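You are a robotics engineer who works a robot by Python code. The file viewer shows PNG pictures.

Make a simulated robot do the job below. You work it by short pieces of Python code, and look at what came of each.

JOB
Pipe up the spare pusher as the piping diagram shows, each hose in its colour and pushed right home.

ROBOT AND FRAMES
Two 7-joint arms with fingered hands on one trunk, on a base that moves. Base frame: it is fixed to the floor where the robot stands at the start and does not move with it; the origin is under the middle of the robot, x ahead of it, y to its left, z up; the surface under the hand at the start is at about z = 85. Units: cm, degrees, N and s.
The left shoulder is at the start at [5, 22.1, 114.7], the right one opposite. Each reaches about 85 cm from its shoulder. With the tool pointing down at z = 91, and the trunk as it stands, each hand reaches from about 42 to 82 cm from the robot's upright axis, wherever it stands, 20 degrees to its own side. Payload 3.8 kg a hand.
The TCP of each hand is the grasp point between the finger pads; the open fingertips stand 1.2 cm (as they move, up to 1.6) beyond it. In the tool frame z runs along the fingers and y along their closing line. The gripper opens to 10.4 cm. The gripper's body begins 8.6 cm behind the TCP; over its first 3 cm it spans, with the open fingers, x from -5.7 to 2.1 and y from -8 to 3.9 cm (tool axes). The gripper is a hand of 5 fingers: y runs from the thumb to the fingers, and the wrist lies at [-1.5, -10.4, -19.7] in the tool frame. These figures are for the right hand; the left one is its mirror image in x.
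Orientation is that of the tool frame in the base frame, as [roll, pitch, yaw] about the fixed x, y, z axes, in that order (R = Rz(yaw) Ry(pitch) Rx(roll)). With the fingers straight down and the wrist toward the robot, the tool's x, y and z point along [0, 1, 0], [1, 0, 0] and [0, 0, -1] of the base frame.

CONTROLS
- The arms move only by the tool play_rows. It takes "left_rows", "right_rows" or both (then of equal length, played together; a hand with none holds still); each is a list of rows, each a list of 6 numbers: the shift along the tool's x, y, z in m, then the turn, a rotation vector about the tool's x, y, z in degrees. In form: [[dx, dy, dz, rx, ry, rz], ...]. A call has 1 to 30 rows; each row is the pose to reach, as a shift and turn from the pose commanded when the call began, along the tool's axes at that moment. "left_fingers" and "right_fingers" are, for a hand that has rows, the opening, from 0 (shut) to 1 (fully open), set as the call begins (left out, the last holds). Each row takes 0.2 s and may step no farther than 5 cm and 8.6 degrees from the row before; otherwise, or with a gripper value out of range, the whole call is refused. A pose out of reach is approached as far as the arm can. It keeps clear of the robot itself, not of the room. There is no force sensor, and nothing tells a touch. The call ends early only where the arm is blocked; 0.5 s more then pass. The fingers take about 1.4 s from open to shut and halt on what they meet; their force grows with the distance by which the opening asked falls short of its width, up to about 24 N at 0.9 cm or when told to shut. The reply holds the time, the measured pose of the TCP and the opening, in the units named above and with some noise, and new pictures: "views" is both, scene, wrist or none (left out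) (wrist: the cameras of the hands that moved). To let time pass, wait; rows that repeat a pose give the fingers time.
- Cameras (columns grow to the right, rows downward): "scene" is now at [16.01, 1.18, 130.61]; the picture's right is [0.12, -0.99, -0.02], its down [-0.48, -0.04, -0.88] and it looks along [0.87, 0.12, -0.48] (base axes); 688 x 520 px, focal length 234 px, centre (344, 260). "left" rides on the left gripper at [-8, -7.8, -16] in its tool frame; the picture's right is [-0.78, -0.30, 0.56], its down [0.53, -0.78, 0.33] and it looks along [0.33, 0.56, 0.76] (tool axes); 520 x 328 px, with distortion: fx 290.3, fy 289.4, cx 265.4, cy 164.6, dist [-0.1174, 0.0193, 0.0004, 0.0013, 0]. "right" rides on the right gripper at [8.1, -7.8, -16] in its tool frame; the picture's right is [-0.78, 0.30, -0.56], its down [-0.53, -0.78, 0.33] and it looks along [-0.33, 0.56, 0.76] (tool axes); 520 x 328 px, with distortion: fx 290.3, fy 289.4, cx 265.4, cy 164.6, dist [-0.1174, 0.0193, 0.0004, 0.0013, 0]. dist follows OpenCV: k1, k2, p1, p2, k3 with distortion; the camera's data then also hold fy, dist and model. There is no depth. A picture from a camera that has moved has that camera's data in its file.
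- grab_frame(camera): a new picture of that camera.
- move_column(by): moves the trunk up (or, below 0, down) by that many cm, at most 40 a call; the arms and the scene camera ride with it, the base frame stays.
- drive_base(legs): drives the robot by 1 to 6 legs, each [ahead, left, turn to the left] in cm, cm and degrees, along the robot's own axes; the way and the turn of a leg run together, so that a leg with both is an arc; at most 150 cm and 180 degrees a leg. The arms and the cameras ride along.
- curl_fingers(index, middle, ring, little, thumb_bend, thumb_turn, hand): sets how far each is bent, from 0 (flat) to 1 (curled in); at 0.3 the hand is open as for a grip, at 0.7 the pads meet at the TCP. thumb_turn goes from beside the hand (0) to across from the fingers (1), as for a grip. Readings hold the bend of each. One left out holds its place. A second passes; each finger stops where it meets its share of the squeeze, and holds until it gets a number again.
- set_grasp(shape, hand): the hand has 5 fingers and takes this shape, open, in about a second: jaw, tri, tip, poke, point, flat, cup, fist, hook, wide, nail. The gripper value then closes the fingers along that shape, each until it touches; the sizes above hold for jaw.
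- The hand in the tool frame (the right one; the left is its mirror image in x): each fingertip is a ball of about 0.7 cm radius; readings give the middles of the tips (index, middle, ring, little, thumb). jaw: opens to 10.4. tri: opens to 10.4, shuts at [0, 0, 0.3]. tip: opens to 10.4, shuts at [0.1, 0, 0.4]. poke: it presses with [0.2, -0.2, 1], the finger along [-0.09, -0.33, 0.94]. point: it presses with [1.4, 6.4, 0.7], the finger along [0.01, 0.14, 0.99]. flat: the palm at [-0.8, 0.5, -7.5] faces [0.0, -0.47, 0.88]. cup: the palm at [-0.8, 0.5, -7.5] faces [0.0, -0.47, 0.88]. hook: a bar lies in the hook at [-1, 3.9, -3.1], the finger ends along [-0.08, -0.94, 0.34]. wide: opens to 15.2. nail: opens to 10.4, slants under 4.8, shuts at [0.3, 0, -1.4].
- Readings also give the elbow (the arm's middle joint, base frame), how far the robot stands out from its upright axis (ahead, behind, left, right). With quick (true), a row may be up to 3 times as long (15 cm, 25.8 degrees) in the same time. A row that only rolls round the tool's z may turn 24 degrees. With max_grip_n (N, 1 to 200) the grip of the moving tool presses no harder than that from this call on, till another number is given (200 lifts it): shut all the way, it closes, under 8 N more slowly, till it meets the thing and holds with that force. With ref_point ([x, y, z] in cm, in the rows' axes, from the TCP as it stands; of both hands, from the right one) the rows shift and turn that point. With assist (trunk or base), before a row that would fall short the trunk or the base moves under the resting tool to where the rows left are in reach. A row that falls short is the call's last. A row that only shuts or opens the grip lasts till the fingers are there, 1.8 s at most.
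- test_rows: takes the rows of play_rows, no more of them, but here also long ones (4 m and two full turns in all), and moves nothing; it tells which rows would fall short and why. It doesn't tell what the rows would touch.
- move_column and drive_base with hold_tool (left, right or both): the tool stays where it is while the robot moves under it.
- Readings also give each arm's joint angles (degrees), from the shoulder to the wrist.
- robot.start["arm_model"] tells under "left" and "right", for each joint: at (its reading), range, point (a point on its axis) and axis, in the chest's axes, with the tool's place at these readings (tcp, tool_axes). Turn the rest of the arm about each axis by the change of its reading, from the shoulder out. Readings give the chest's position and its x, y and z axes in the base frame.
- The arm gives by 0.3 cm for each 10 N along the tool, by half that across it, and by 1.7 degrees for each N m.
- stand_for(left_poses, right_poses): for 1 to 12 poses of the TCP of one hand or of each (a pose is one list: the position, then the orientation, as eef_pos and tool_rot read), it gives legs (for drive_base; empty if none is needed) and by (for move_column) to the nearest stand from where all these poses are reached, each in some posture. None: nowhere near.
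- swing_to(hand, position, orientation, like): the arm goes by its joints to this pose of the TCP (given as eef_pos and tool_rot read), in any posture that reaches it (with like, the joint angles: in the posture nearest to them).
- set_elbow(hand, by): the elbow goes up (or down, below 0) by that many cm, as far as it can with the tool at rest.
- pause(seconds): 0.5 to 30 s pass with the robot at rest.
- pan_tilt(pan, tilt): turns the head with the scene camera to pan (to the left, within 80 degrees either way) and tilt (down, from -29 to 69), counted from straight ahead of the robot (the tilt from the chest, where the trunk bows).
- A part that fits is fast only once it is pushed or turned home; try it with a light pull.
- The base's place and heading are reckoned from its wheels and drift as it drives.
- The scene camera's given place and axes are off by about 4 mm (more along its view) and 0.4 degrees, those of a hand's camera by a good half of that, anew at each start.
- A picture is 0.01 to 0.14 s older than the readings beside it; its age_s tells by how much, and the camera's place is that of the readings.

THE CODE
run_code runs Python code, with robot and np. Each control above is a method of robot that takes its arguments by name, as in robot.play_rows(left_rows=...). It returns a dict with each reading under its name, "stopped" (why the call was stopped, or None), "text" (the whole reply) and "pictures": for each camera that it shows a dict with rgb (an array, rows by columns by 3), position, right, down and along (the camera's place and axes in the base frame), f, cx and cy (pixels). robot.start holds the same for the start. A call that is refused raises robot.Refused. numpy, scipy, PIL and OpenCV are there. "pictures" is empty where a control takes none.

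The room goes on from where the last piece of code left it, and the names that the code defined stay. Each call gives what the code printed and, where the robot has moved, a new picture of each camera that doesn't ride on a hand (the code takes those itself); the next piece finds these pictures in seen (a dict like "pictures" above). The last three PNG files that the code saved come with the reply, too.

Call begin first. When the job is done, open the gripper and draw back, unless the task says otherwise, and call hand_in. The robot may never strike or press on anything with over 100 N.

Request:
begin()

```text
The code runs in /workdir/runs/start0.
time: 0.0
left_eef_pos: [56.31, 12.28, 124.42]
left_tool_rot: [-179.9, 0.0, 90.1]
left_gripper_width: 10.35
left_shape: jaw
left_bend: [0.3, 0.3, 0.3, 0.3, 0.3, 0.97]
left_fingertips: [[-0.57, 5.81, 0.36], [1.11, 5.89, 0.39], [2.85, 6.02, -0.02], [4.33, 5.75, -1.88], [0.06, -5.87, 0.12]]
left_joint angles: [102.5, 20.7, -41.1, 81.1, 50.4, -115.2, 37.7]
left_elbow: [32.69, 30.79, 119.15]
right_eef_pos: [41.1, -26.43, 122.6]
right_tool_rot: [-179.9, -0.1, 89.9]
right_gripper_width: 10.35
right_shape: jaw
right_bend: [0.3, 0.3, 0.3, 0.3, 0.3, 0.97]
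right_fingertips: [[0.57, 5.88, 0.33], [-1.12, 5.86, 0.3], [-2.79, 5.9, 0.01], [-4.35, 5.7, -1.89], [-0.01, -5.87, 0.2]]
right_joint angles: [100.0, 61.9, -37.4, 115.7, -96.2, 115.2, -134.9]
right_elbow: [20.54, -47.18, 117.41]
trunk travel left (down, up): [-22.5, 23.1]
robot x, y, heading: [0.11, 0.07, -0.1]
stands out: [63.9, 31.6, 38.5, 54.9]
chest position: [1.15, 0.0, 115.29]
chest axes: [[0.99, 0.0, -0.1411], [0.0, 1.0, 0.0001], [0.1411, -0.0001, 0.99]]
head pan, tilt: [7.1, 20.6]
at 0 s; pictures: scene
```

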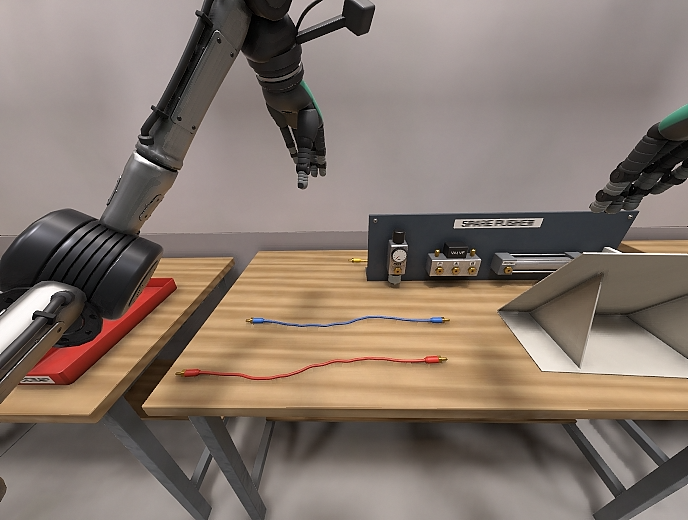

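```python
from PIL import Image
import json
print(robot.start.keys())
print(robot.start['arm_model'])
def sv(p,name,scale=1,crop=None):
    im=Image.fromarray(np.asarray(p['rgb']).astype(np.uint8))
    if crop: im=im.crop(crop)
    if scale!=1: im=im.resize((int(im.width*scale),int(im.height*scale)),Image.LANCZOS)
    im.save(name)
r=robot.pan_tilt(pan=-30,tilt=25); sv(r['pictures']['scene'],'a.png',2)
print({k:v for k,v in r['pictures']['scene'].items() if k!='rgb'})
r=robot.grab_frame(camera='left'); sv(r['pictures']['left'],'b.png',2)
r=robot.grab_frame(camera='right'); sv(r['pictures']['right'],'c.png',2)
print({k:v for k,v in r['pictures']['right'].items() if k!='rgb'})
```

```text
dict_keys(['stopped', 'text', 'time', 'left_eef_pos', 'left_tool_rot', 'left_gripper_width', 'left_shape', 'left_bend', 'left_fingertips', 'left_joint angles', 'left_elbow', 'right_eef_pos', 'right_tool_rot', 'right_gripper_width', 'right_shape', 'right_bend', 'right_fingertips', 'right_joint angles', 'right_elbow', 'trunk travel left (down, up)', 'robot x, y, heading', 'stands out', 'chest position', 'chest axes', 'head pan, tilt', 'pictures', 'arm_model'])
{'left': {'at': [102.5, 20.71, -41.14, 81.11, 50.44, -115.17, 37.7], 'range': [[-66.0, 170.0], [-23.0, 147.0], [-147.0, 147.0], [2.0, 144.0], [-164.0, 164.0], [-115.0, 115.0], [-172.0, 172.0]], 'point': [[3.97, 15.21, 0.02], [3.97, 22.12, 0.02], [11.97, 25.21, 1.8], [30.82, 30.62, 8.26], [35.6, 26.13, 16.97], [40.16, 13.79, 34.98], [44.06, 13.79, 31.1]], 'axis': [[0.0, -1.0, 0.0001], [-0.2166, 0.0001, 0.9763], [-0.9132, -0.3537, -0.2026], [0.4026, -0.7044, -0.5846], [-0.2043, 0.5534, -0.8075], [-0.4315, -0.7913, -0.4331], [-0.7084, 0.0, 0.7059]], 'slides': [False, False, False, False, False, False, False], 'tcp': [53.28, 12.29, 16.92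], 'tool_axes': [[-0.0002, 1.0, -0.0001], [0.99, 0.0002, 0.1409], [0.1409, -0.0001, -0.99]]}, 'right': {'at': [99.96, 61.86, -37.43, 115.75, -96.15, 115.16, -134.91], 'range': [[-66.0, 170.0], [-23.0, 147.0], [-147.0, 147.0], [2.0, 144.0], [-164.0, 164.0], [-115.0, 115.0], [-172.0, 172.0]], 'point': [[3.97, -15.2, 0.02], [3.97, -22.1, 0.02], [8.03, -29.83, 0.74], [18.68, -47.01, 5.0], [21.99, -42.26, 14.24], [25.33, -27.96, 31.02], [29.23, -27.96, 27.14]], 'axis': [[0.0, -1.0, 0.0001], [0.1732, -0.0001, -0.9849], [0.4645, -0.8818, 0.0817], [-0.795, -0.3745, 0.4773], [0.1498, 0.6412, 0.7526], [-0.4993, 0.706, -0.5022], [0.7087, -0.0006, -0.7055]], 'slides': [False, False, False, False, False, False, False], 'tcp': [38.46, -26.47, 12.97], 'tool_axes': [[0.0004, 1.0, -0.0004], [0.9899, -0.0003, 0.1414], [0.1414, -0.0005, -0.9899]]}}
{'position': array([ 14.62,  -4.78, 130.09]), 'right': array([-0.4943, -0.8665,  0.0704]), 'down': array([-0.4891,  0.2103, -0.8465]), 'along': array([ 0.7186, -0.4528, -0.5277]), 'f': 233.5, 'cx': 344.0, 'cy': 260.0, 'age_s': 0.074}
{'position': array([ 33.33, -18.48, 138.6 ]), 'right': array([ 0.2955, -0.7763,  0.5567]), 'down': array([-0.7775, -0.5341, -0.3322]), 'along': array([ 0.5552, -0.3346, -0.7615]), 'f': 290.3, 'cx': 265.4, 'cy': 164.6, 'fy': 289.4, 'dist': array([-0.1174,  0.0193,  0.0004,  0.0013,  0.    ]), 'model': 'radial', 'age_s': 0.096}
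at 1 s; pictures: scene, a.png, b.png, c.png
```

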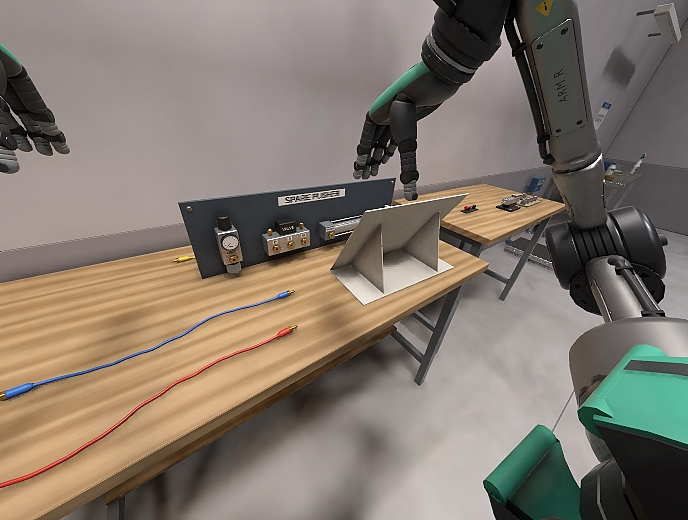

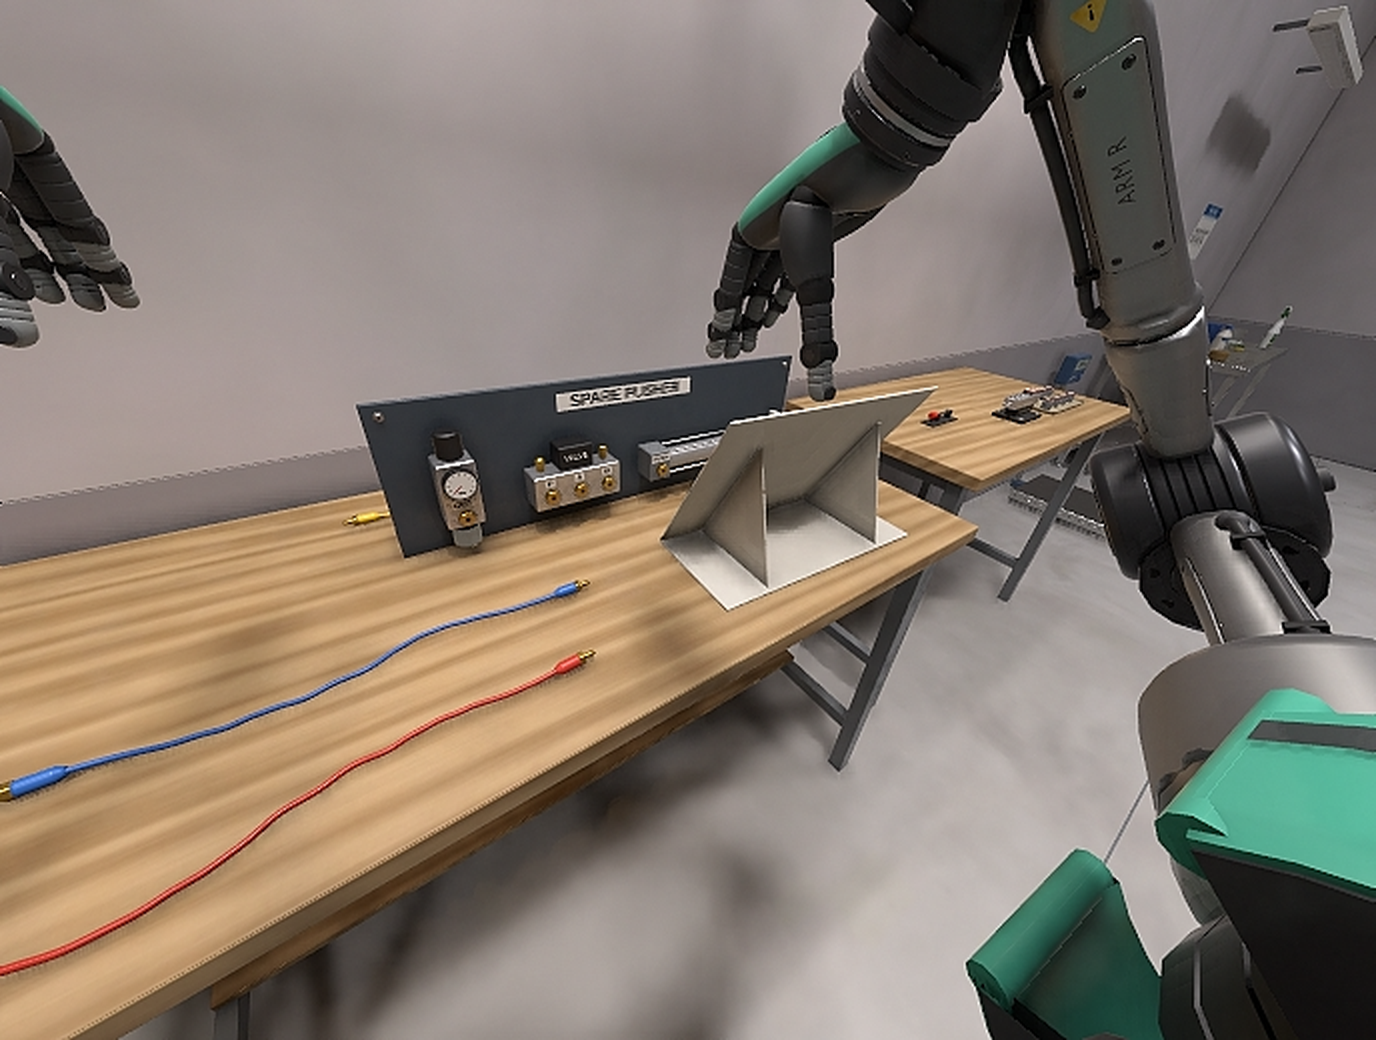

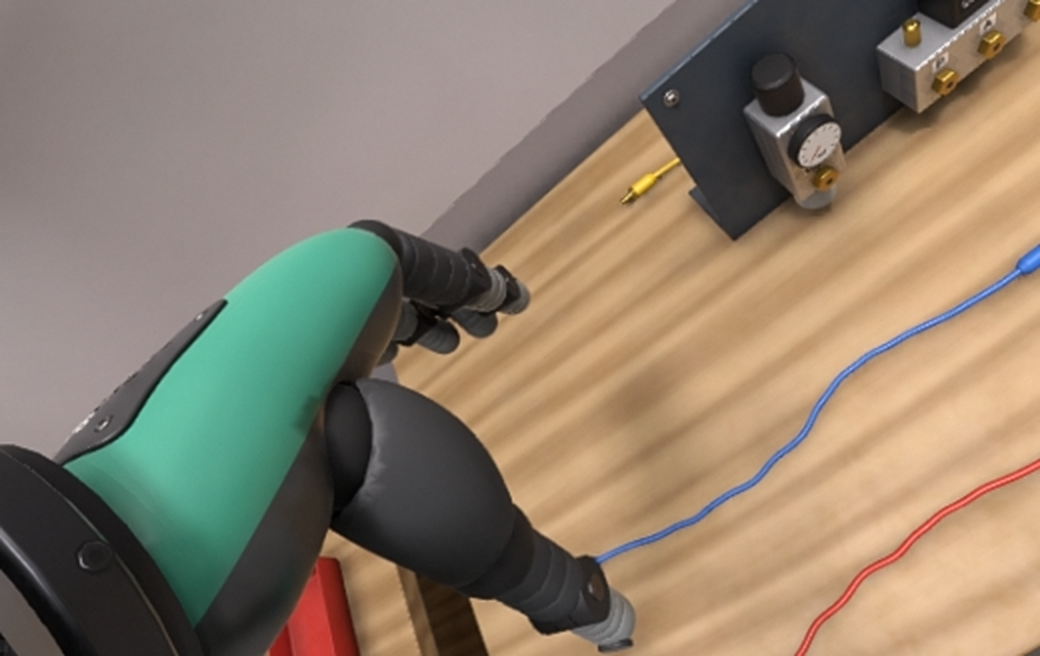

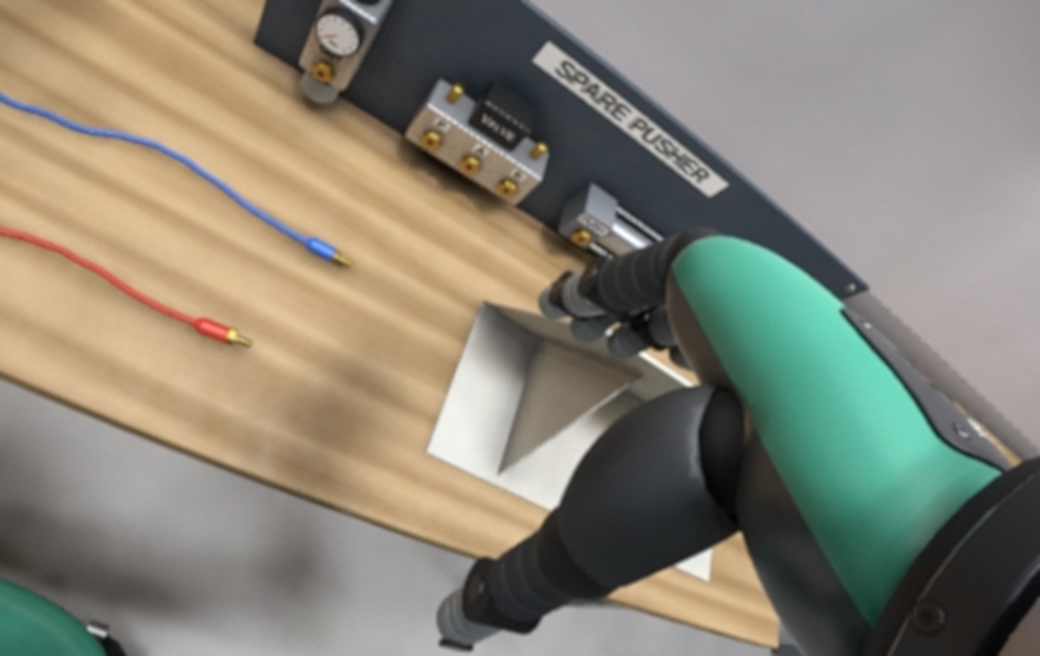

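```python
import cv2, time
from scipy.spatial.transform import Rotation as Rot
from scipy.optimize import least_squares
np.set_printoptions(precision=2,suppress=True,linewidth=160)
PIC={}
def ray(p,u,v):
    if 'dist' in p:
        K=np.array([[p['f'],0,p['cx']],[0,p['fy'],p['cy']],[0,0,1]])
        xy=cv2.undistortPointsIter(np.array([[[u,v]]],float),K,np.array(p['dist']),None,None,(3,50,1e-9))[0,0]
    else: xy=np.array([(u-p['cx'])/p['f'],(v-p['cy'])/p['f']])
    d=p['right']*xy[0]+p['down']*xy[1]+p['along']
    return np.array(p['position'],float),d/np.linalg.norm(d)
def onpl(p,u,v,val,ax=2):
    o,d=ray(p,u,v); return o+d*(val-o[ax])/d[ax]
def proj(p,X):
    X=np.atleast_2d(X)-p['position']
    x=X@p['right']/(X@p['along']); y=X@p['down']/(X@p['along'])
    if 'dist' in p:
        k1,k2,p1,p2,k3=p['dist']; r2=x*x+y*y; s=1+k1*r2+k2*r2*r2
        xd=x*s+2*p1*x*y+p2*(r2+2*x*x); yd=y*s+p1*(r2+2*y*y)+2*p2*x*y
        return np.squeeze(np.c_[xd*p['f']+p['cx'],yd*p['fy']+p['cy']])
    return np.squeeze(np.c_[x*p['f']+p['cx'],y*p['f']+p['cy']])
def tri(obs):
    A=np.zeros((3,3));b=np.zeros(3);rs=[]
    for p,u,v in obs:
        o,d=ray(p,u,v);M=np.eye(3)-np.outer(d,d);A+=M;b+=M@o;rs.append((o,M))
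    X=np.linalg.solve(A,b)
    return X,np.array([np.linalg.norm(M@(X-o)) for o,M in rs])
def grab(c,name=None):
    r=robot.grab_frame(camera=c); p=r['pictures'][c]
    if name: PIC[name]=p
    return p
PIC['s0']=robot.start['pictures']['scene']
PIC['s1']=seen['scene']
pl=grab('left','l0'); pr=grab('right','r0')
print(robot.grab_frame(camera='left')['text'])
s0=PIC['s0']
for n,(u,v) in dict(blueL=(247,321),blueR=(450,320),redL=(177,374),redR=(448,358),yel=(350,260),panelBL=(366,281),standL=(498,311),standFL=(541,371),tabFL=(143,407),tabBL=(259,252),tabF=(688,411)).items():
    print(n,onpl(s0,u,v,85))
r=robot.pan_tilt(pan=45,tilt=25); sv(r['pictures']['scene'],'a.png',2)
r=robot.pan_tilt(pan=-5,tilt=15); sv(r['pictures']['scene'],'b.png',3,(250,150,688,450)); PIC['s2']=r['pictures']['scene']
```

```text
taken
blueL [61.11 34.72 85.  ]
blueR [ 67.3  -20.97  85.  ]
redL [43.96 42.11 85.  ]
redR [ 54.55 -17.2   85.  ]
yel [98.87  9.7  85.  ]
panelBL [84.21  2.64 85.  ]
standL [ 72.47 -35.46  85.  ]
standFL [ 53.29 -35.97  85.  ]
tabFL [36.8  43.43 85.  ]
tabBL [102.55  50.33  85.  ]
tabF [ 47.47 -57.27  85.  ]
at 5 s; pictures: scene, a.png, b.png
```

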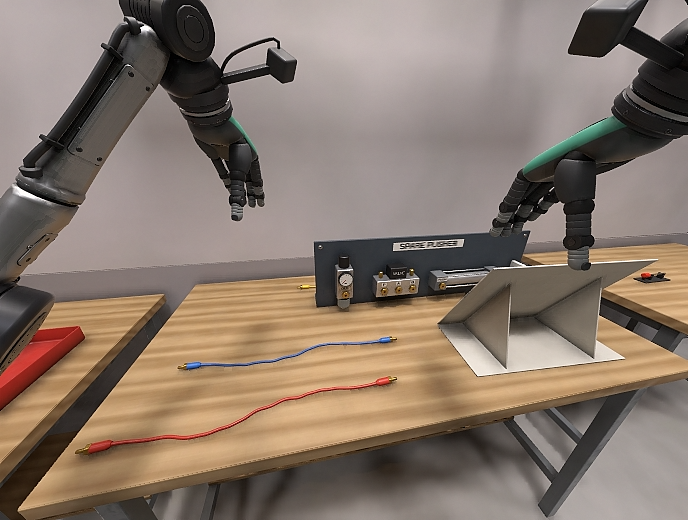

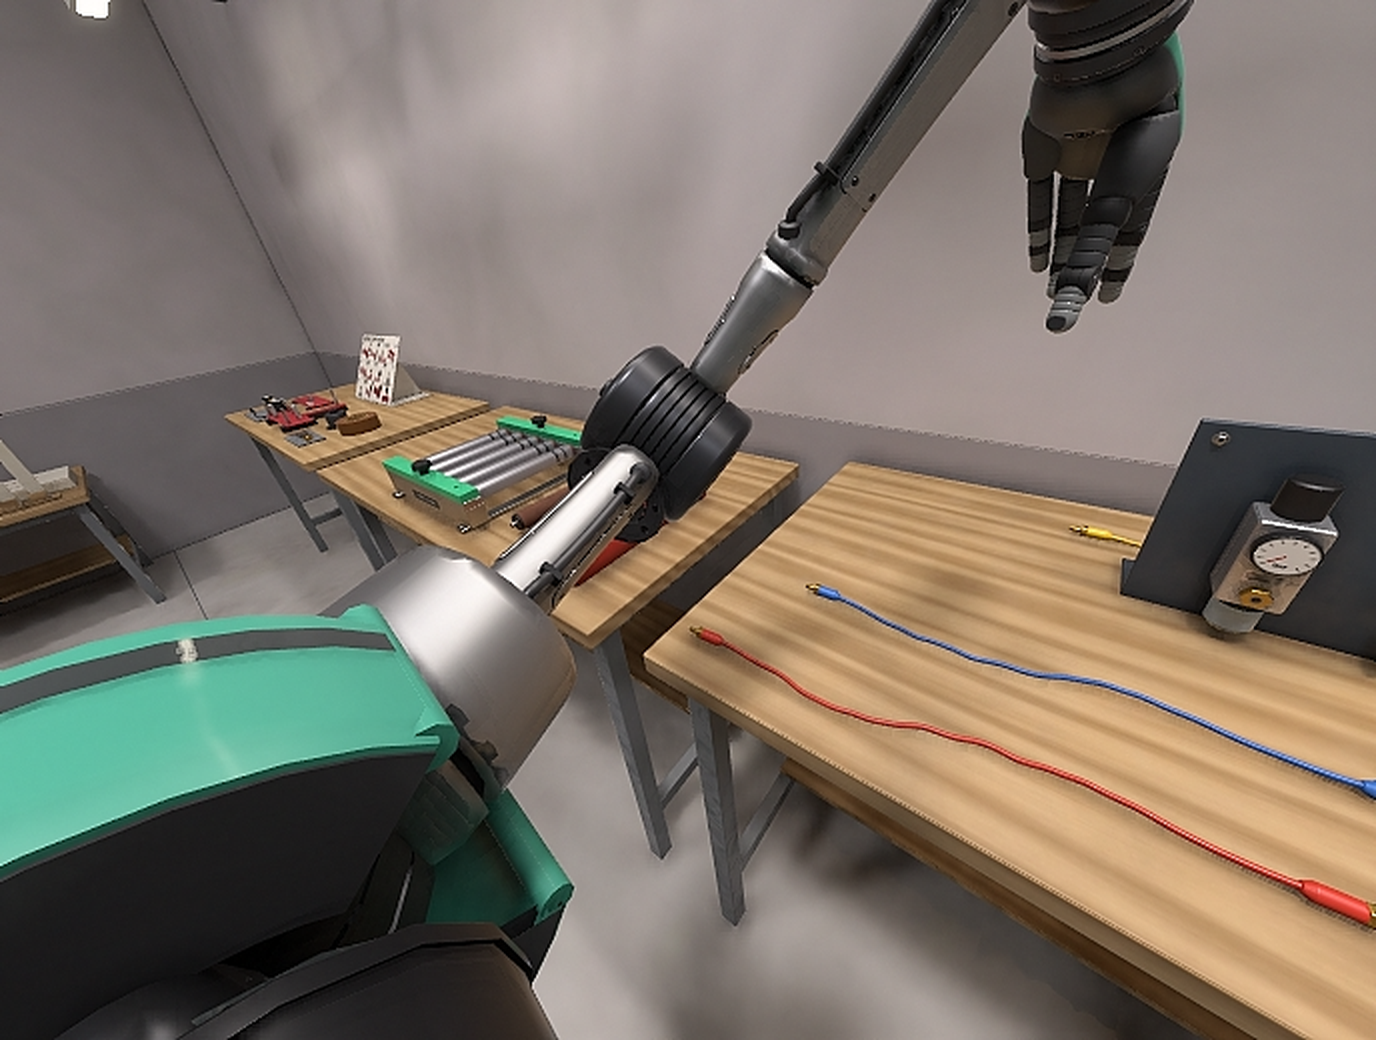

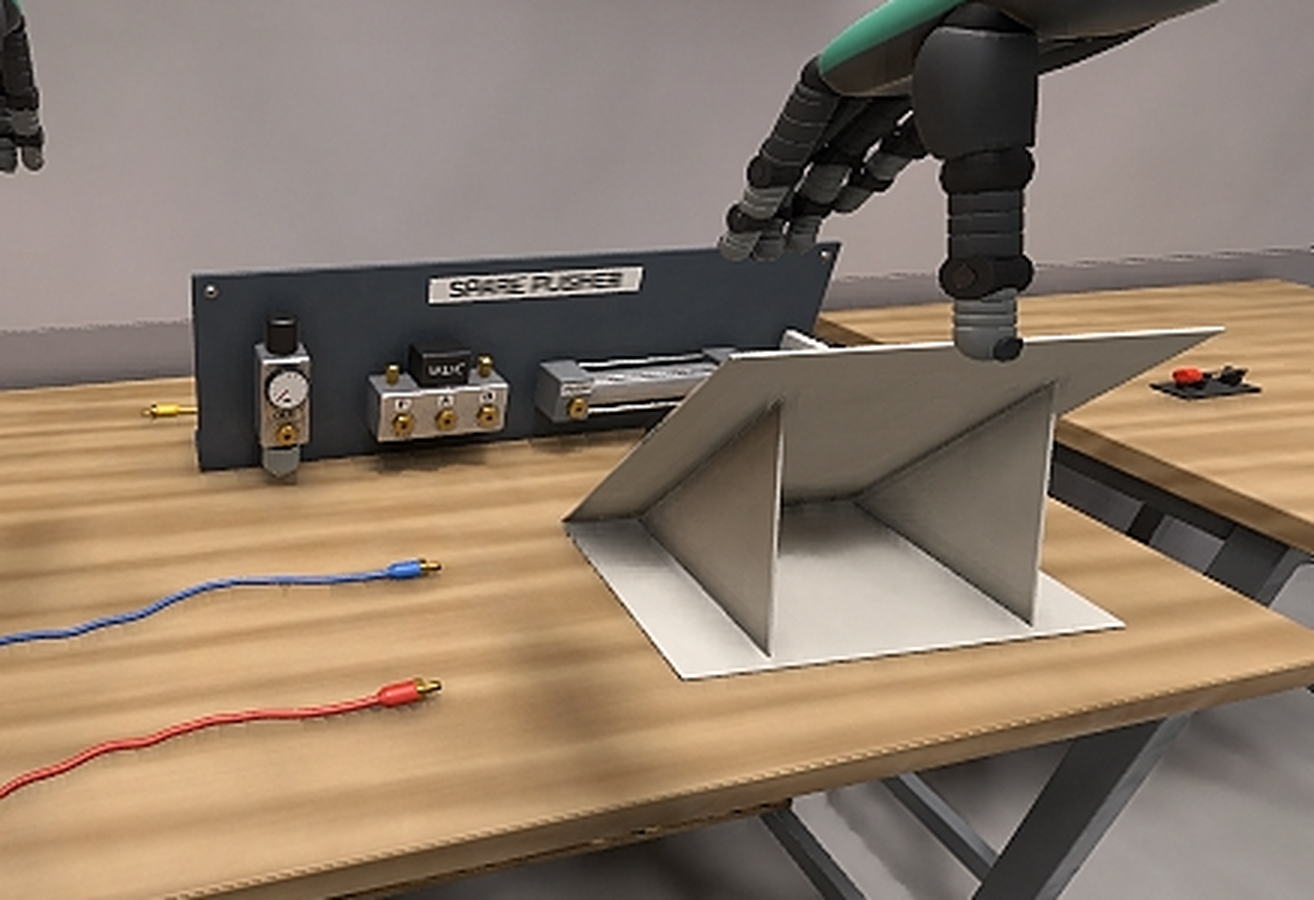

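```python
AM=robot.start['arm_model']
ST={'r':robot.start}
def upd(r):
    if 'left_eef_pos' in r: ST['r']=r
    if r.get('stopped'): print('STOPPED:',r['stopped'])
    return r
upd(r)
def Rm(e): return Rot.from_euler('xyz',e,degrees=True).as_matrix()
def Em(R): return Rot.from_matrix(R).as_euler('xyz',degrees=True)
def rv(v): return Rot.from_rotvec(np.radians(np.array(v,float))).as_matrix()
def pose(h): r=ST['r']; return np.array(r[h+'_eef_pos'],float),Rm(r[h+'_tool_rot'])
def chest(): r=ST['r']; return np.array(r['chest position'],float),np.array(r['chest axes'],float).T
def fk(h,q,ch=None):
    m=AM[h]; R=np.eye(3); t=np.zeros(3); pts=[]
    for i in range(7):
        p=np.array(m['point'][i]); a=np.array(m['axis'][i]); a=a/np.linalg.norm(a)
        pts.append(R@p+t)
        Ri=Rot.from_rotvec(a*np.radians(q[i]-m['at'][i])).as_matrix()
        t=t+R@(p-Ri@p); R=R@Ri
    P=R@np.array(m['tcp'])+t; T=R@np.array(m['tool_axes']).T
    c,C=ch if ch is not None else chest()
    return c+C@P,C@T,np.array([c+C@x for x in pts])
def ik(h,P,R,q0,ch=None,w=0.002):
    rg=np.array(AM[h]['range']); q0=np.clip(np.array(q0,float),rg[:,0]+1.1,rg[:,1]-1.1)
    def f(q):
        p,T,_=fk(h,q,ch)
        return np.r_[p-P,np.degrees(Rot.from_matrix(T@R.T).as_rotvec())*0.5,w*(q-q0)]
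    s=least_squares(f,q0,bounds=(rg[:,0]+1,rg[:,1]-1),max_nfev=60)
    e=f(s.x); return s.x,np.linalg.norm(e[:3]),np.linalg.norm(e[3:6])*2
for h in('left','right'):
    p,T,pts=fk(h,ST['r'][h+'_joint angles']); print(p,Em(T),pose(h)[0]); print(pts)
def mkrows(P0,R0,wps,step=3.0,astep=6.0):
    rows=[];Pa,Ra=P0,R0
    for P,R in wps:
        w=Rot.from_matrix(Ra.T@R).as_rotvec()
        n=max(1,int(np.ceil(max(np.linalg.norm(P-Pa)/step,np.degrees(np.linalg.norm(w))/astep))))
        for i in range(1,n+1):
            Pi=Pa+(P-Pa)*i/n; Ri=Ra@Rot.from_rotvec(w*i/n).as_matrix()
            rows.append((Pi,Ri))
        Pa,Ra=P,R
    return rows
def rel(P0,R0,poses):
    return [list(map(float,np.r_[R0.T@(P-P0)/100,np.degrees(Rot.from_matrix(R0.T@R).as_rotvec())])) for P,R in poses]
def test(h,wps):
    P0,R0=pose(h)
    r=robot.test_rows(**{h+'_rows':rel(P0,R0,wps)}); print(r['text'])
def Rdown(yaw):  # fingers down, tool y along base heading yaw
    return rv([0,0,yaw])@np.array([[0,1,0],[1,0,0],[0,0,-1.]]).T
CAM={'right':np.array([8.1,-7.8,-16]),'left':np.array([-8,-7.8,-16.])}
CAL={'right':np.array([-.33,.56,.76]),'left':np.array([.33,.56,.76])}
s2=PIC['s2']; s1=PIC['s1']
def c3(u,v): return (250+u/3,150+v/3)
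print('standTL',tri([(s0,583,253),(s2,*c3(731,355)),(s1,366,211),]))
print('standTR',tri([(s2,*c3(1223,328)),(s1,468,194),]))
print('panelTL',tri([(s0,369,215),(s2,*c3(193,275)),(s1,179,203),(PIC['l0'],320,49)]))
print('panelTR',tri([(s0,639,211),(s2,*c3(841,242)),(PIC['r0'],434,145)]))
print('panelBL',tri([(s0,366,281),(s2,*c3(199,471)),(PIC['l0'],367,120),(PIC['r0'],127,21)]))
print('OUT',tri([(s2,*c3(286,435)),(PIC['l0'],413,90),(PIC['r0'],161,36)]))
print('P',tri([(s2,*c3(402,424)),(PIC['l0'],473.5,42),(PIC['r0'],215.5,70)]))
print('A',tri([(s2,*c3(447,419)),(PIC['l0'],496.5,23),(PIC['r0'],235,82)]))
print('PUSH',tri([(s2,*c3(577,408)),(PIC['r0'],290,119.5)]))
print('redR',tri([(s2,*c3(441,685)),(PIC['r0'],126,172)]))
for u,v in [(564,521),(682,679),(1125,626)]: print(onpl(s2,*c3(u,v),85))
print(onpl(s1,489,265,85))
```

```text
[ 56.27  12.3  124.54] [-179.99    0.01   90.05] [ 56.3   12.28 124.42]
[[  5.07  15.21 114.75]
 [  5.07  22.12 114.75]
 [ 13.24  25.21 115.39]
 [ 32.82  30.62 119.12]
 [ 38.78  26.13 127.08]
 [ 45.83  13.8  144.27]
 [ 49.14  13.8  139.88]]
[ 41.02 -26.51 122.74] [179.99  -0.03  89.92] [ 41.1  -26.43 122.6 ]
[[  5.07 -15.2  114.75]
 [  5.07 -22.1  114.75]
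 [  9.19 -29.83 114.89]
 [ 20.32 -47.02 117.61]
 [ 24.9  -42.29 126.3 ]
 [ 30.58 -28.01 142.46]
 [ 33.89 -28.01 138.07]]
standTL (array([ 64.29, -41.86, 108.03]), array([0.01, 0.05, 0.04]))
standTR (array([ 63.59, -84.94, 109.5 ]), array([0.1, 0.1]))
panelTL (array([ 84.08,   2.17, 108.62]), array([0.26, 0.33, 0.67, 0.63]))
panelTR (array([ 90.4 , -73.77, 109.57]), array([0.16, 0.09, 0.09]))
panelBL (array([82.83,  2.41, 85.96]), array([0.2 , 0.37, 0.31, 0.2 ]))
OUT (array([78.29, -6.92, 93.05]), array([0.33, 0.43, 0.17]))
P (array([ 79.55, -19.59,  93.17]), array([0.21, 0.34, 0.17]))
A (array([ 80.03, -24.51,  93.32]), array([0.28, 0.38, 0.11]))
PUSH (array([ 81.16, -39.95,  93.59]), array([0.14, 0.14]))
redR (array([ 52.66, -16.61,  86.89]), array([0.15, 0.15]))
[ 72.92 -35.93  85.  ]
[ 53.41 -36.36  85.  ]
[ 55.63 -78.41  85.  ]
[ 50.65 -93.36  85.  ]
at 5 s; pictures: none, as the robot has not moved
```

```python
r=upd(robot.move_column(by=20)); print(r['text'])
r=upd(robot.pan_tilt(pan=-12,tilt=35)); PIC['s3']=r['pictures']['scene']; sv(PIC['s3'],'a.png',2)
sv(grab('left','l1'),'b.png',2); sv(grab('right','r1'),'c.png',2)
```

```text
time: 8.0
left_eef_pos: [56.25, 12.23, 144.42]
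left_tool_rot: [179.8, 0.0, 90.0]
left_gripper_width: 10.35
left_shape: jaw
left_bend: [0.3, 0.3, 0.3, 0.3, 0.3, 0.97]
left_fingertips: [[-0.57, 5.81, 0.36], [1.11, 5.89, 0.39], [2.85, 6.02, -0.02], [4.33, 5.75, -1.88], [0.06, -5.87, 0.12]]
left_joint angles: [90.7, 12.1, -31.9, 72.0, 35.5, -113.7, 27.8]
left_elbow: [30.15, 26.73, 138.19]
right_eef_pos: [41.01, -26.55, 142.53]
right_tool_rot: [-179.8, -0.1, 90.0]
right_gripper_width: 10.35
right_shape: jaw
right_bend: [0.3, 0.3, 0.3, 0.3, 0.3, 0.97]
right_fingertips: [[0.57, 5.88, 0.33], [-1.12, 5.86, 0.3], [-2.79, 5.9, 0.01], [-4.35, 5.7, -1.89], [-0.01, -5.87, 0.2]]
right_joint angles: [92.4, 59.6, -42.2, 110.4, -100.7, 111.4, -138.3]
right_elbow: [17.34, -46.3, 138.31]
trunk travel left (down, up): [-42.5, 3.1]
robot x, y, heading: [0.11, 0.07, -0.1]
stands out: [63.9, 31.6, 34.1, 54.1]
chest position: [-2.91, 0.05, 135.46]
chest axes: [[1.0, 0.0, -0.0039], [0.0, 1.0, 0.0], [0.0039, 0.0, 1.0]]
head pan, tilt: [-5.0, 14.9]
at 9 s; pictures: scene, a.png, b.png, c.png
```

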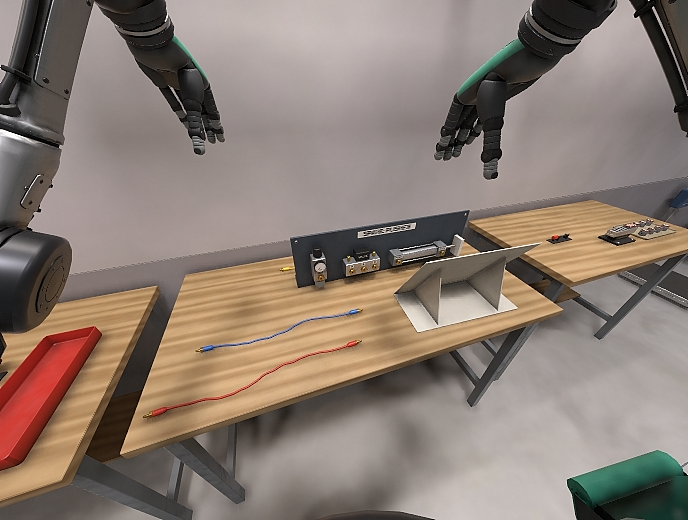

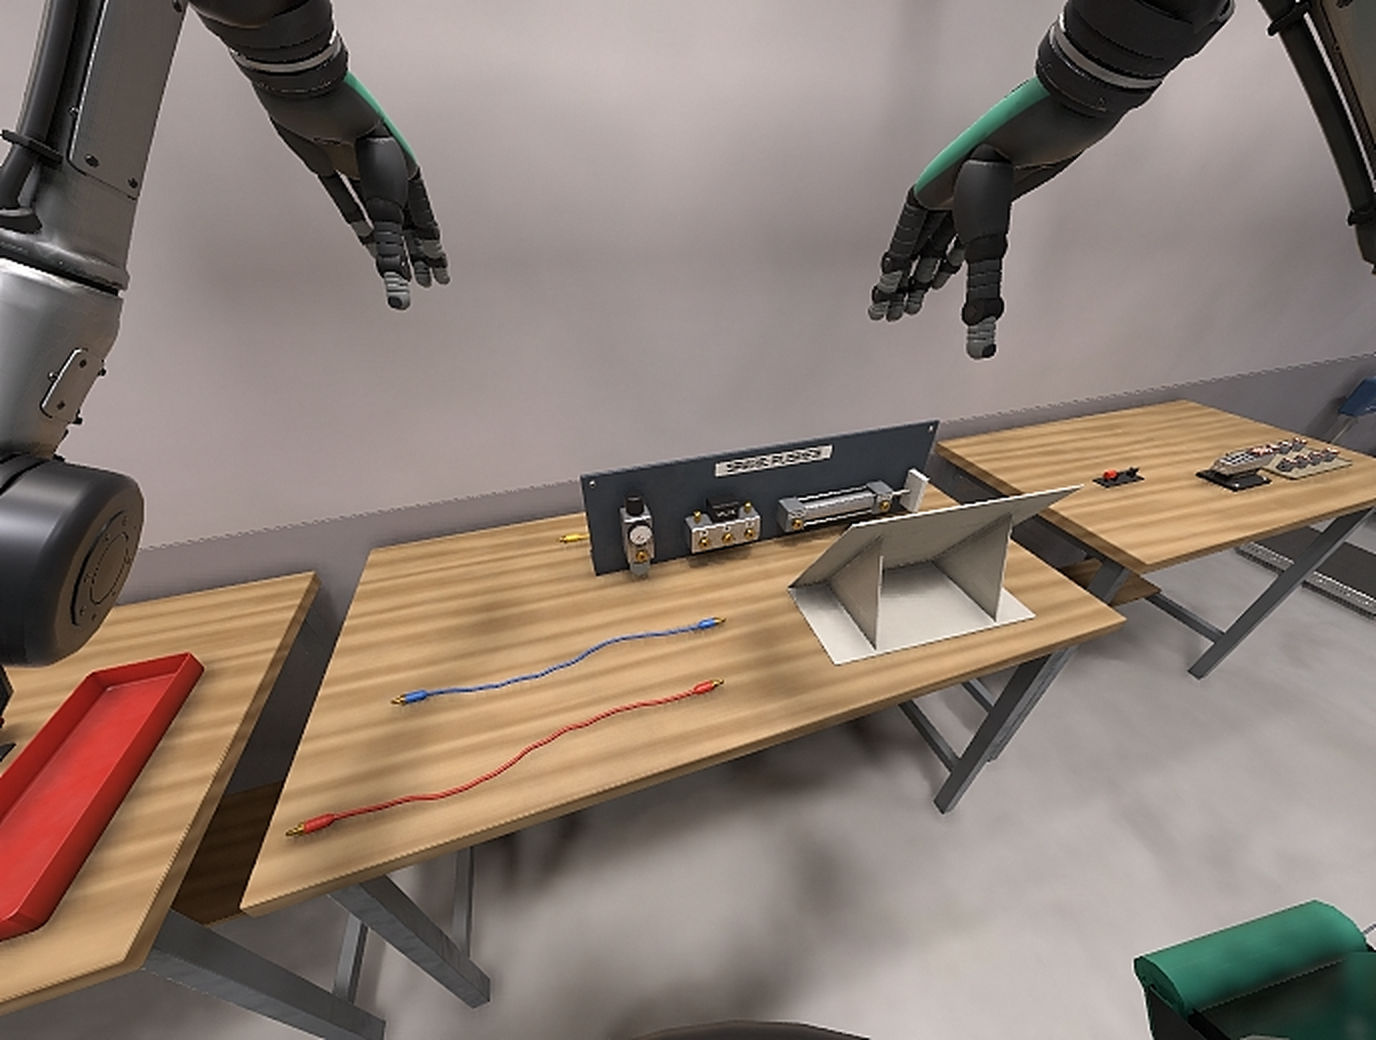

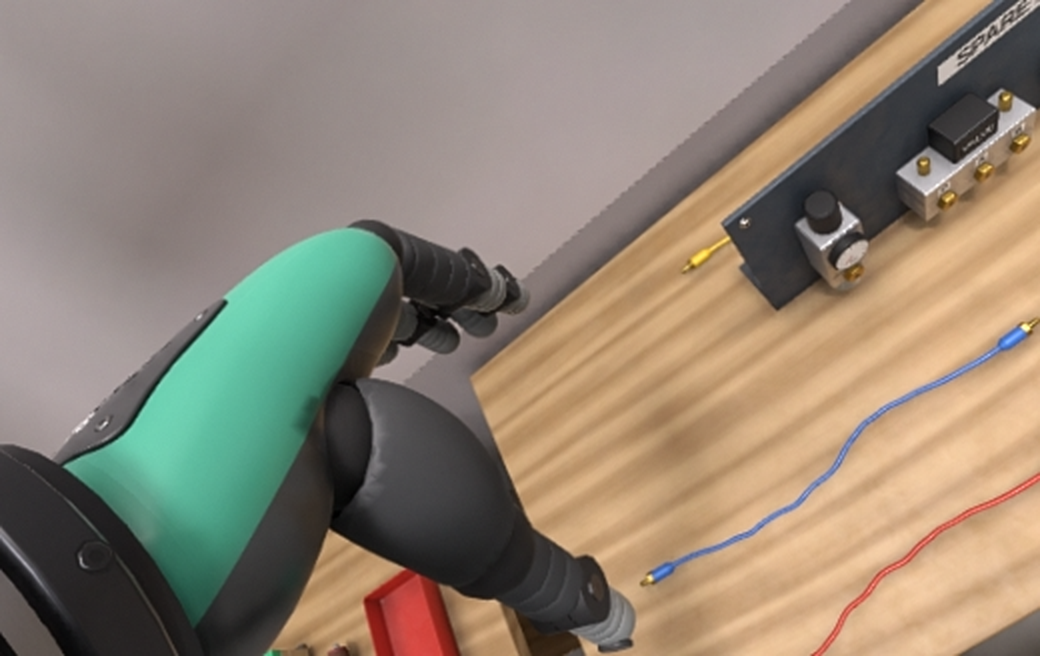

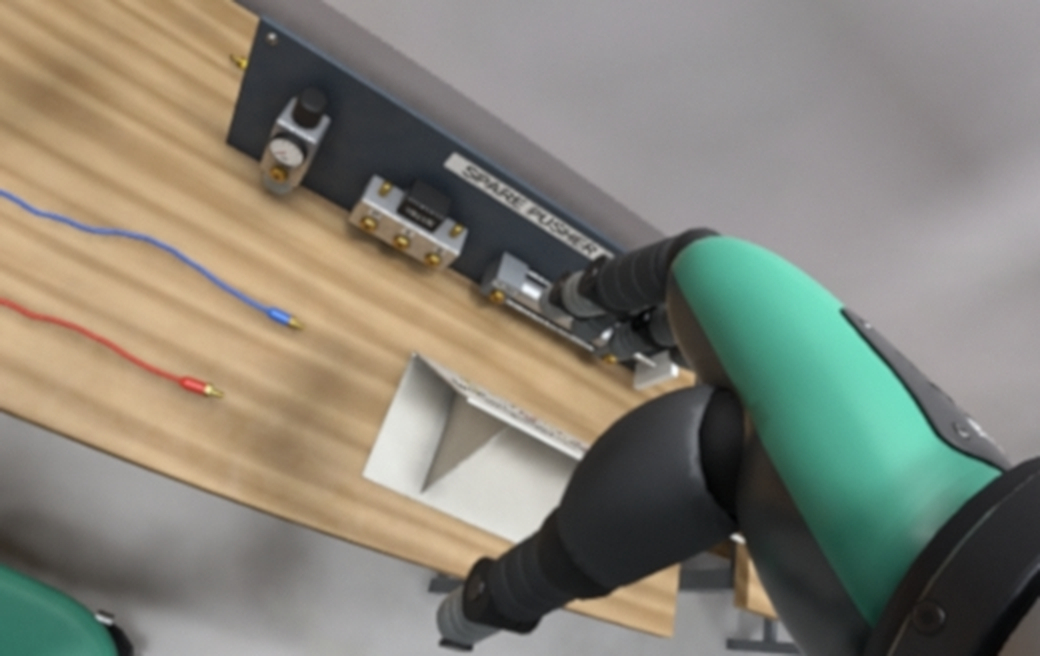

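```python
s3=PIC['s3']; r1=PIC['r1']; r0=PIC['r0']; l1=PIC['l1']; l0=PIC['l0']
print('standTL',tri([(s0,583,253),(s2,*c3(731,355)),(s1,366,211),(s3,426,262.5),(r1,234,199)]))
print('standTR',tri([(s2,*c3(1223,328)),(s1,468,194),(s3,542,243)]))
print('standBL',tri([(s0,498,311),(s2,*c3(564,521)),(s3,394,293.5),(r1,207.5,176.5),(r0,242,151)]))
print('standFL',tri([(s0,541,371),(s2,*c3(682,679)),(s3,417.5,332),(r1,181,237),(r0,214,226)]))
print('standFR',tri([(s2,*c3(1125,626)),(s3,517.5,308.5),(r0,355,290)]))
print('PULL',tri([(s3,440,252.5),(r1,304,180)]))
print('yel',tri([(l0,311,102),(l1,341.5,135.5),(s3,280,269.5)]))
print('tabBL',tri([(l1,235.5,189),(s3,185.5,274.5),(s0,259,252)]))
print('tabFL',tri([(s3,120.5,454),(s0,143,407)]))
print('tabFR',tri([(s3,562,309),(s1,489,265),(r1,337,318)]))
def lookpose(h,C,T,roll):
    a=T-C; a=a/np.linalg.norm(a); c=CAL[h]/np.linalg.norm(CAL[h])
    R0=Rot.align_vectors([a],[c])[0].as_matrix()
    R=rv(a*roll)@R0
    return C-R@CAM[h],R
q0=ST['r']['right_joint angles']
for C in ([70,-55,138],[75,-50,135],[66,-55,138]):
  for roll in range(0,360,30):
    P,R=lookpose('right',np.array(C,float),np.array([66,-60,97.]),roll)
    best=min((ik('right',P,R,q) for q in (q0,[60,30,0,60,0,0,0],[70,40,-60,50,60,60,0])),key=lambda s:s[1]+s[2])
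    if best[1]+best[2]<6: print(C,roll,P,Em(R),best)
```

```text
standTL (array([ 56.76, -35.65, 111.55]), array([0.39, 0.18, 0.49, 0.13, 0.12]))
standTR (array([ 59.67, -78.33, 111.2 ]), array([0.21, 0.13, 0.08]))
standBL (array([ 70.93, -34.78,  86.45]), array([0.38, 0.14, 0.4 , 0.1 , 0.12]))
standFL (array([ 52.62, -35.83,  85.8 ]), array([0.44, 0.17, 0.35, 0.11, 0.34]))
standFR (array([ 55.28, -77.98,  85.33]), array([0.13, 0.07, 0.15]))
PULL (array([ 83.66, -60.74,  94.31]), array([0.25, 0.25]))
yel (array([95.6 , 10.06, 86.81]), array([0.81, 0.47, 1.17]))
tabBL (array([102.54,  50.6 ,  85.3 ]), array([0.83, 0.54, 0.4 ]))
tabFL (array([36.19, 42.35, 86.15]), array([0.07, 0.07]))
tabFR (array([ 51.94, -95.58,  84.  ]), array([0.44, 0.41, 0.04]))
[66, -55, 138] 60 [ 63.82 -54.34 118.58] [-150.91  -18.43    8.11] (array([  89.37,   36.18,  -47.12,   11.01, -127.89,   75.32, -124.71]), np.float64(1.2652459630578845), np.float64(1.9091312337413076))
[66, -55, 138] 90 [ 65.62 -53.66 118.49] [-150.45  -21.99  -21.84] (array([ 90.92,  32.17, -65.14,  10.17,  57.84, -72.9 ,  91.12]), np.float64(0.024075222768390848), np.float64(0.03683793927487676))
[66, -55, 138] 120 [ 67.51 -53.96 118.53] [-148.09  -24.85  -52.57] (array([ 88.81,  17.94,  52.9 ,  10.94, 111.52,  74.14, -61.53]), np.float64(0.8884645111247474), np.float64(1.2485728052646388))
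at 9 s; pictures: none, as the robot has not moved
```

```python
r=upd(robot.drive_base(legs=[[0,-25,0],[6,0,5.5]])); print(r['text'])
q0=ST['r']['right_joint angles']
for C in ([74,-55,143],[78,-55,140]):
  for roll in range(0,360,20):
    P,R=lookpose('right',np.array(C,float),np.array([65,-60,99.]),roll)
    best=min((ik('right',P,R,q) for q in (q0,[60,30,0,60,0,0,0],[70,40,-60,50,60,60,0],[90,30,-60,20,60,-70,90])),key=lambda s:s[1]+s[2])
    if best[1]+best[2]<6: print(C,roll,P,Em(R),best)
```

```text
time: 12.7
left_eef_pos: [61.15, -6.67, 144.29]
left_tool_rot: [-179.9, 0.0, 95.7]
left_gripper_width: 10.35
left_shape: jaw
left_bend: [0.3, 0.3, 0.3, 0.3, 0.3, 0.97]
left_fingertips: [[-0.57, 5.81, 0.36], [1.11, 5.89, 0.39], [2.85, 6.02, -0.02], [4.33, 5.75, -1.88], [0.06, -5.87, 0.12]]
left_joint angles: [91.0, 12.0, -32.0, 71.6, 35.5, -113.9, 27.7]
left_elbow: [33.33, 5.14, 138.3]
right_eef_pos: [49.54, -46.62, 142.52]
right_tool_rot: [-179.7, 0.1, 95.5]
right_gripper_width: 10.36
right_shape: jaw
right_bend: [0.3, 0.3, 0.3, 0.3, 0.3, 0.97]
right_fingertips: [[0.57, 5.88, 0.33], [-1.12, 5.86, 0.3], [-2.79, 5.9, 0.01], [-4.35, 5.7, -1.89], [-0.01, -5.87, 0.2]]
right_joint angles: [92.6, 59.4, -42.3, 110.3, -100.8, 111.5, -138.2]
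right_elbow: [28.14, -68.28, 138.11]
trunk travel left (down, up): [-42.4, 3.3]
robot x, y, heading: [5.82, -24.3, 5.6]
stands out: [64.0, 37.8, 34.3, 54.0]
chest position: [3.31, -24.51, 135.33]
chest axes: [[0.9953, 0.0969, -0.0048], [-0.0969, 0.9953, -0.0003], [0.0048, 0.0008, 1.0]]
head pan, tilt: [-11.9, 35.0]
[74, -55, 143] 20 [ 66.59 -57.68 125.1 ] [-135.08   -9.01   66.99] (array([  96.9 ,   26.77,  -51.84,   11.  , -119.1 ,  106.57, -167.31]), np.float64(1.7434895954268832), np.float64(2.5175496646606033))
[74, -55, 143] 40 [ 66.59 -56.4  124.96] [-139.11   -6.85   48.06] (array([  93.2 ,   34.6 ,  -59.85,   28.78,   70.63, -105.58,   40.21]), np.float64(0.00038647452014220956), np.float64(0.0012312512252314804))
[74, -55, 143] 60 [ 67.02 -55.2  124.73] [-143.61   -6.1    29.08] (array([  88.73,   43.37,  -61.38,   50.4 ,   72.32, -104.19,   70.27]), np.float64(0.0007656698323593368), np.float64(0.0006273073923772092))
[74, -55, 143] 80 [ 67.84 -54.24 124.46] [-148.11   -6.84   10.11] (array([  82.75,   43.25,  -53.13,   59.95, -118.15,  107.49,  -86.21]), np.float64(0.0007175793605691778), np.float64(0.001228702919039145))
[74, -55, 143] 100 [ 68.93 -53.62 124.16] [-152.14   -9.     -8.82] (array([  81.78,   40.81,  -53.18,   62.74, -124.73,  110.23,  -64.69]), np.float64(0.0006088790216932752), np.float64(0.0014292411749384038))
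[74, -55, 143] 120 [ 70.18 -53.43 123.88] [-155.26  -12.34  -27.73] (array([  82.41,   35.62,  -53.99,   59.36, -131.81,  113.51,  -45.88]), np.float64(0.0007103936900270469), np.float64(0.001839270474541894))
[74, -55, 143] 140 [ 71.43 -53.69 123.66] [-157.15  -16.49  -46.74] (array([ 74.93,  -3.14,  20.64,  49.15, 132.57, 114.  , -61.88]), np.float64(0.0012512750218065785), np.float64(0.0018436360674747914))
[74, -55, 143] 160 [ 72.52 -54.35 123.51] [-157.52  -21.01  -66.11] (array([ 85.35,   1.09,  14.84,  24.83, 137.51, 111.41, -32.68]), np.float64(0.0005162606860438706), np.float64(0.0019135154928023987))
[74, -55, 143] 180 [ 73.33 -55.35 123.46] [-156.23  -25.39  -86.1 ] (array([ 92.02,   1.04,  29.74,  10.99, 121.99, 108.25,  -9.92]), np.float64(1.855886304272952), np.float64(2.8831652529712963))
[78, -55, 140] 60 [ 68.89 -55.86 122.72] [-137.82   -1.38   38.27] (array([  95.66,   24.37,  -57.79,   11.03, -118.59,  102.48, -136.77]), np.float64(0.983940501699661), np.float64(1.4874356730401588))
[78, -55, 140] 80 [ 69.5  -54.77 122.39] [-144.17   -0.51   19.42] (array([  82.73,   15.55,    7.01,   30.  ,   -6.1 , -111.57,   57.49]), np.float64(0.0006846662313851236), np.float64(0.0014976787803812502))
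[78, -55, 140] 100 [ 70.43 -53.97 122.  ] [-150.45   -1.74    0.58] (array([  87.38,   32.66,  -58.09,   41.18, -123.27,  106.76,  -83.38]), np.float64(0.0018299750080168309), np.float64(0.0027717580547481084))
[78, -55, 140] 120 [ 71.58 -53.57 121.58] [-156.02   -4.92  -18.05] (array([ 76.94,   5.96,  12.72,  40.77, 152.81, 113.27, -86.5 ]), np.float64(0.0008859921668904728), np.float64(0.002070590504129031))
[78, -55, 140] 140 [ 72.82 -53.6  121.2 ] [-160.32   -9.7   -36.46] (array([ 82.71,   3.65,  14.48,  28.08, 144.26, 109.5 , -64.23]), np.float64(0.00046856320669492454), np.float64(0.0016876639804853924))
[78, -55, 140] 160 [ 73.98 -54.07 120.88] [-162.91  -15.59  -54.85] (array([ 90.8 ,   2.35,  28.5 ,  10.97, 126.08, 104.29, -40.14]), np.float64(1.1150841891871857), np.float64(1.7414342187601932))
at 13 s; pictures: scene
```

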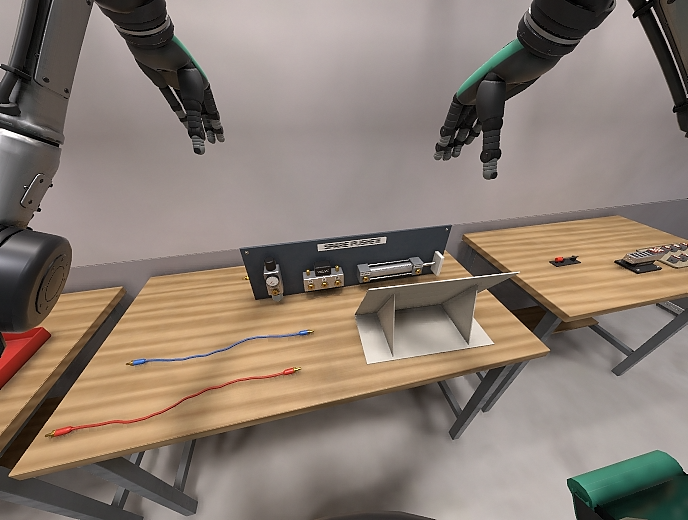

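```python
def brief(h):
    r=ST['r']; print(h,'pos',r[h+'_eef_pos'],'rot',r[h+'_tool_rot'],'w',r[h+'_gripper_width'],'q',r[h+'_joint angles'],'elb',r[h+'_elbow'],'t',r['time'])
def go(h,wps,fingers=None,step=3.0,astep=6.0,quiet=False,**kw):
    if isinstance(wps,tuple): wps=[wps]
    P0,R0=pose(h); poses=mkrows(P0,R0,wps,step,astep)
    while poses:
        ch,poses=poses[:30],poses[30:]
        a={h+'_rows':rel(P0,R0,ch)}
        if fingers is not None: a[h+'_fingers']=fingers
        r=upd(robot.play_rows(**a,**kw))
        P0,R0=ch[-1]
        p,R=pose(h); e=np.linalg.norm(p-P0); ea=np.degrees(Rot.from_matrix(R.T@R0).magnitude())
        if r.get('stopped') or e>1.5 or ea>4:
            print('off by',e,ea); print(r['text'][:400]); break
    if not quiet: brief(h)
    return r
P,R=lookpose('right',np.array([74,-55,144.]),np.array([65,-60,99.]),85)
P0,R0=pose('right')
test('right',[(P+[0,0,0],R)])
r=go('right',(P,R))
sv(grab('right','r2'),'a.png',2.5)
```

```text
every row is in reach
right fingertips at the last pose, as now bent (base frame): [[69.6, -58.8, 122.3], [67.9, -59.0, 122.0], [66.2, -59.3, 122.1], [64.6, -60.2, 123.6], [67.4, -48.9, 128.3]]
right pos [68.03, -54.19, 125.31] rot [-149.1, -7.5, 4.8] w 10.36 q [87.3, 44.2, -61.2, 60.3, -113.9, 105.8, -78.9] elb [33.64, -62.61, 135.74] t 16.5
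at 16 s; pictures: scene, a.png
```

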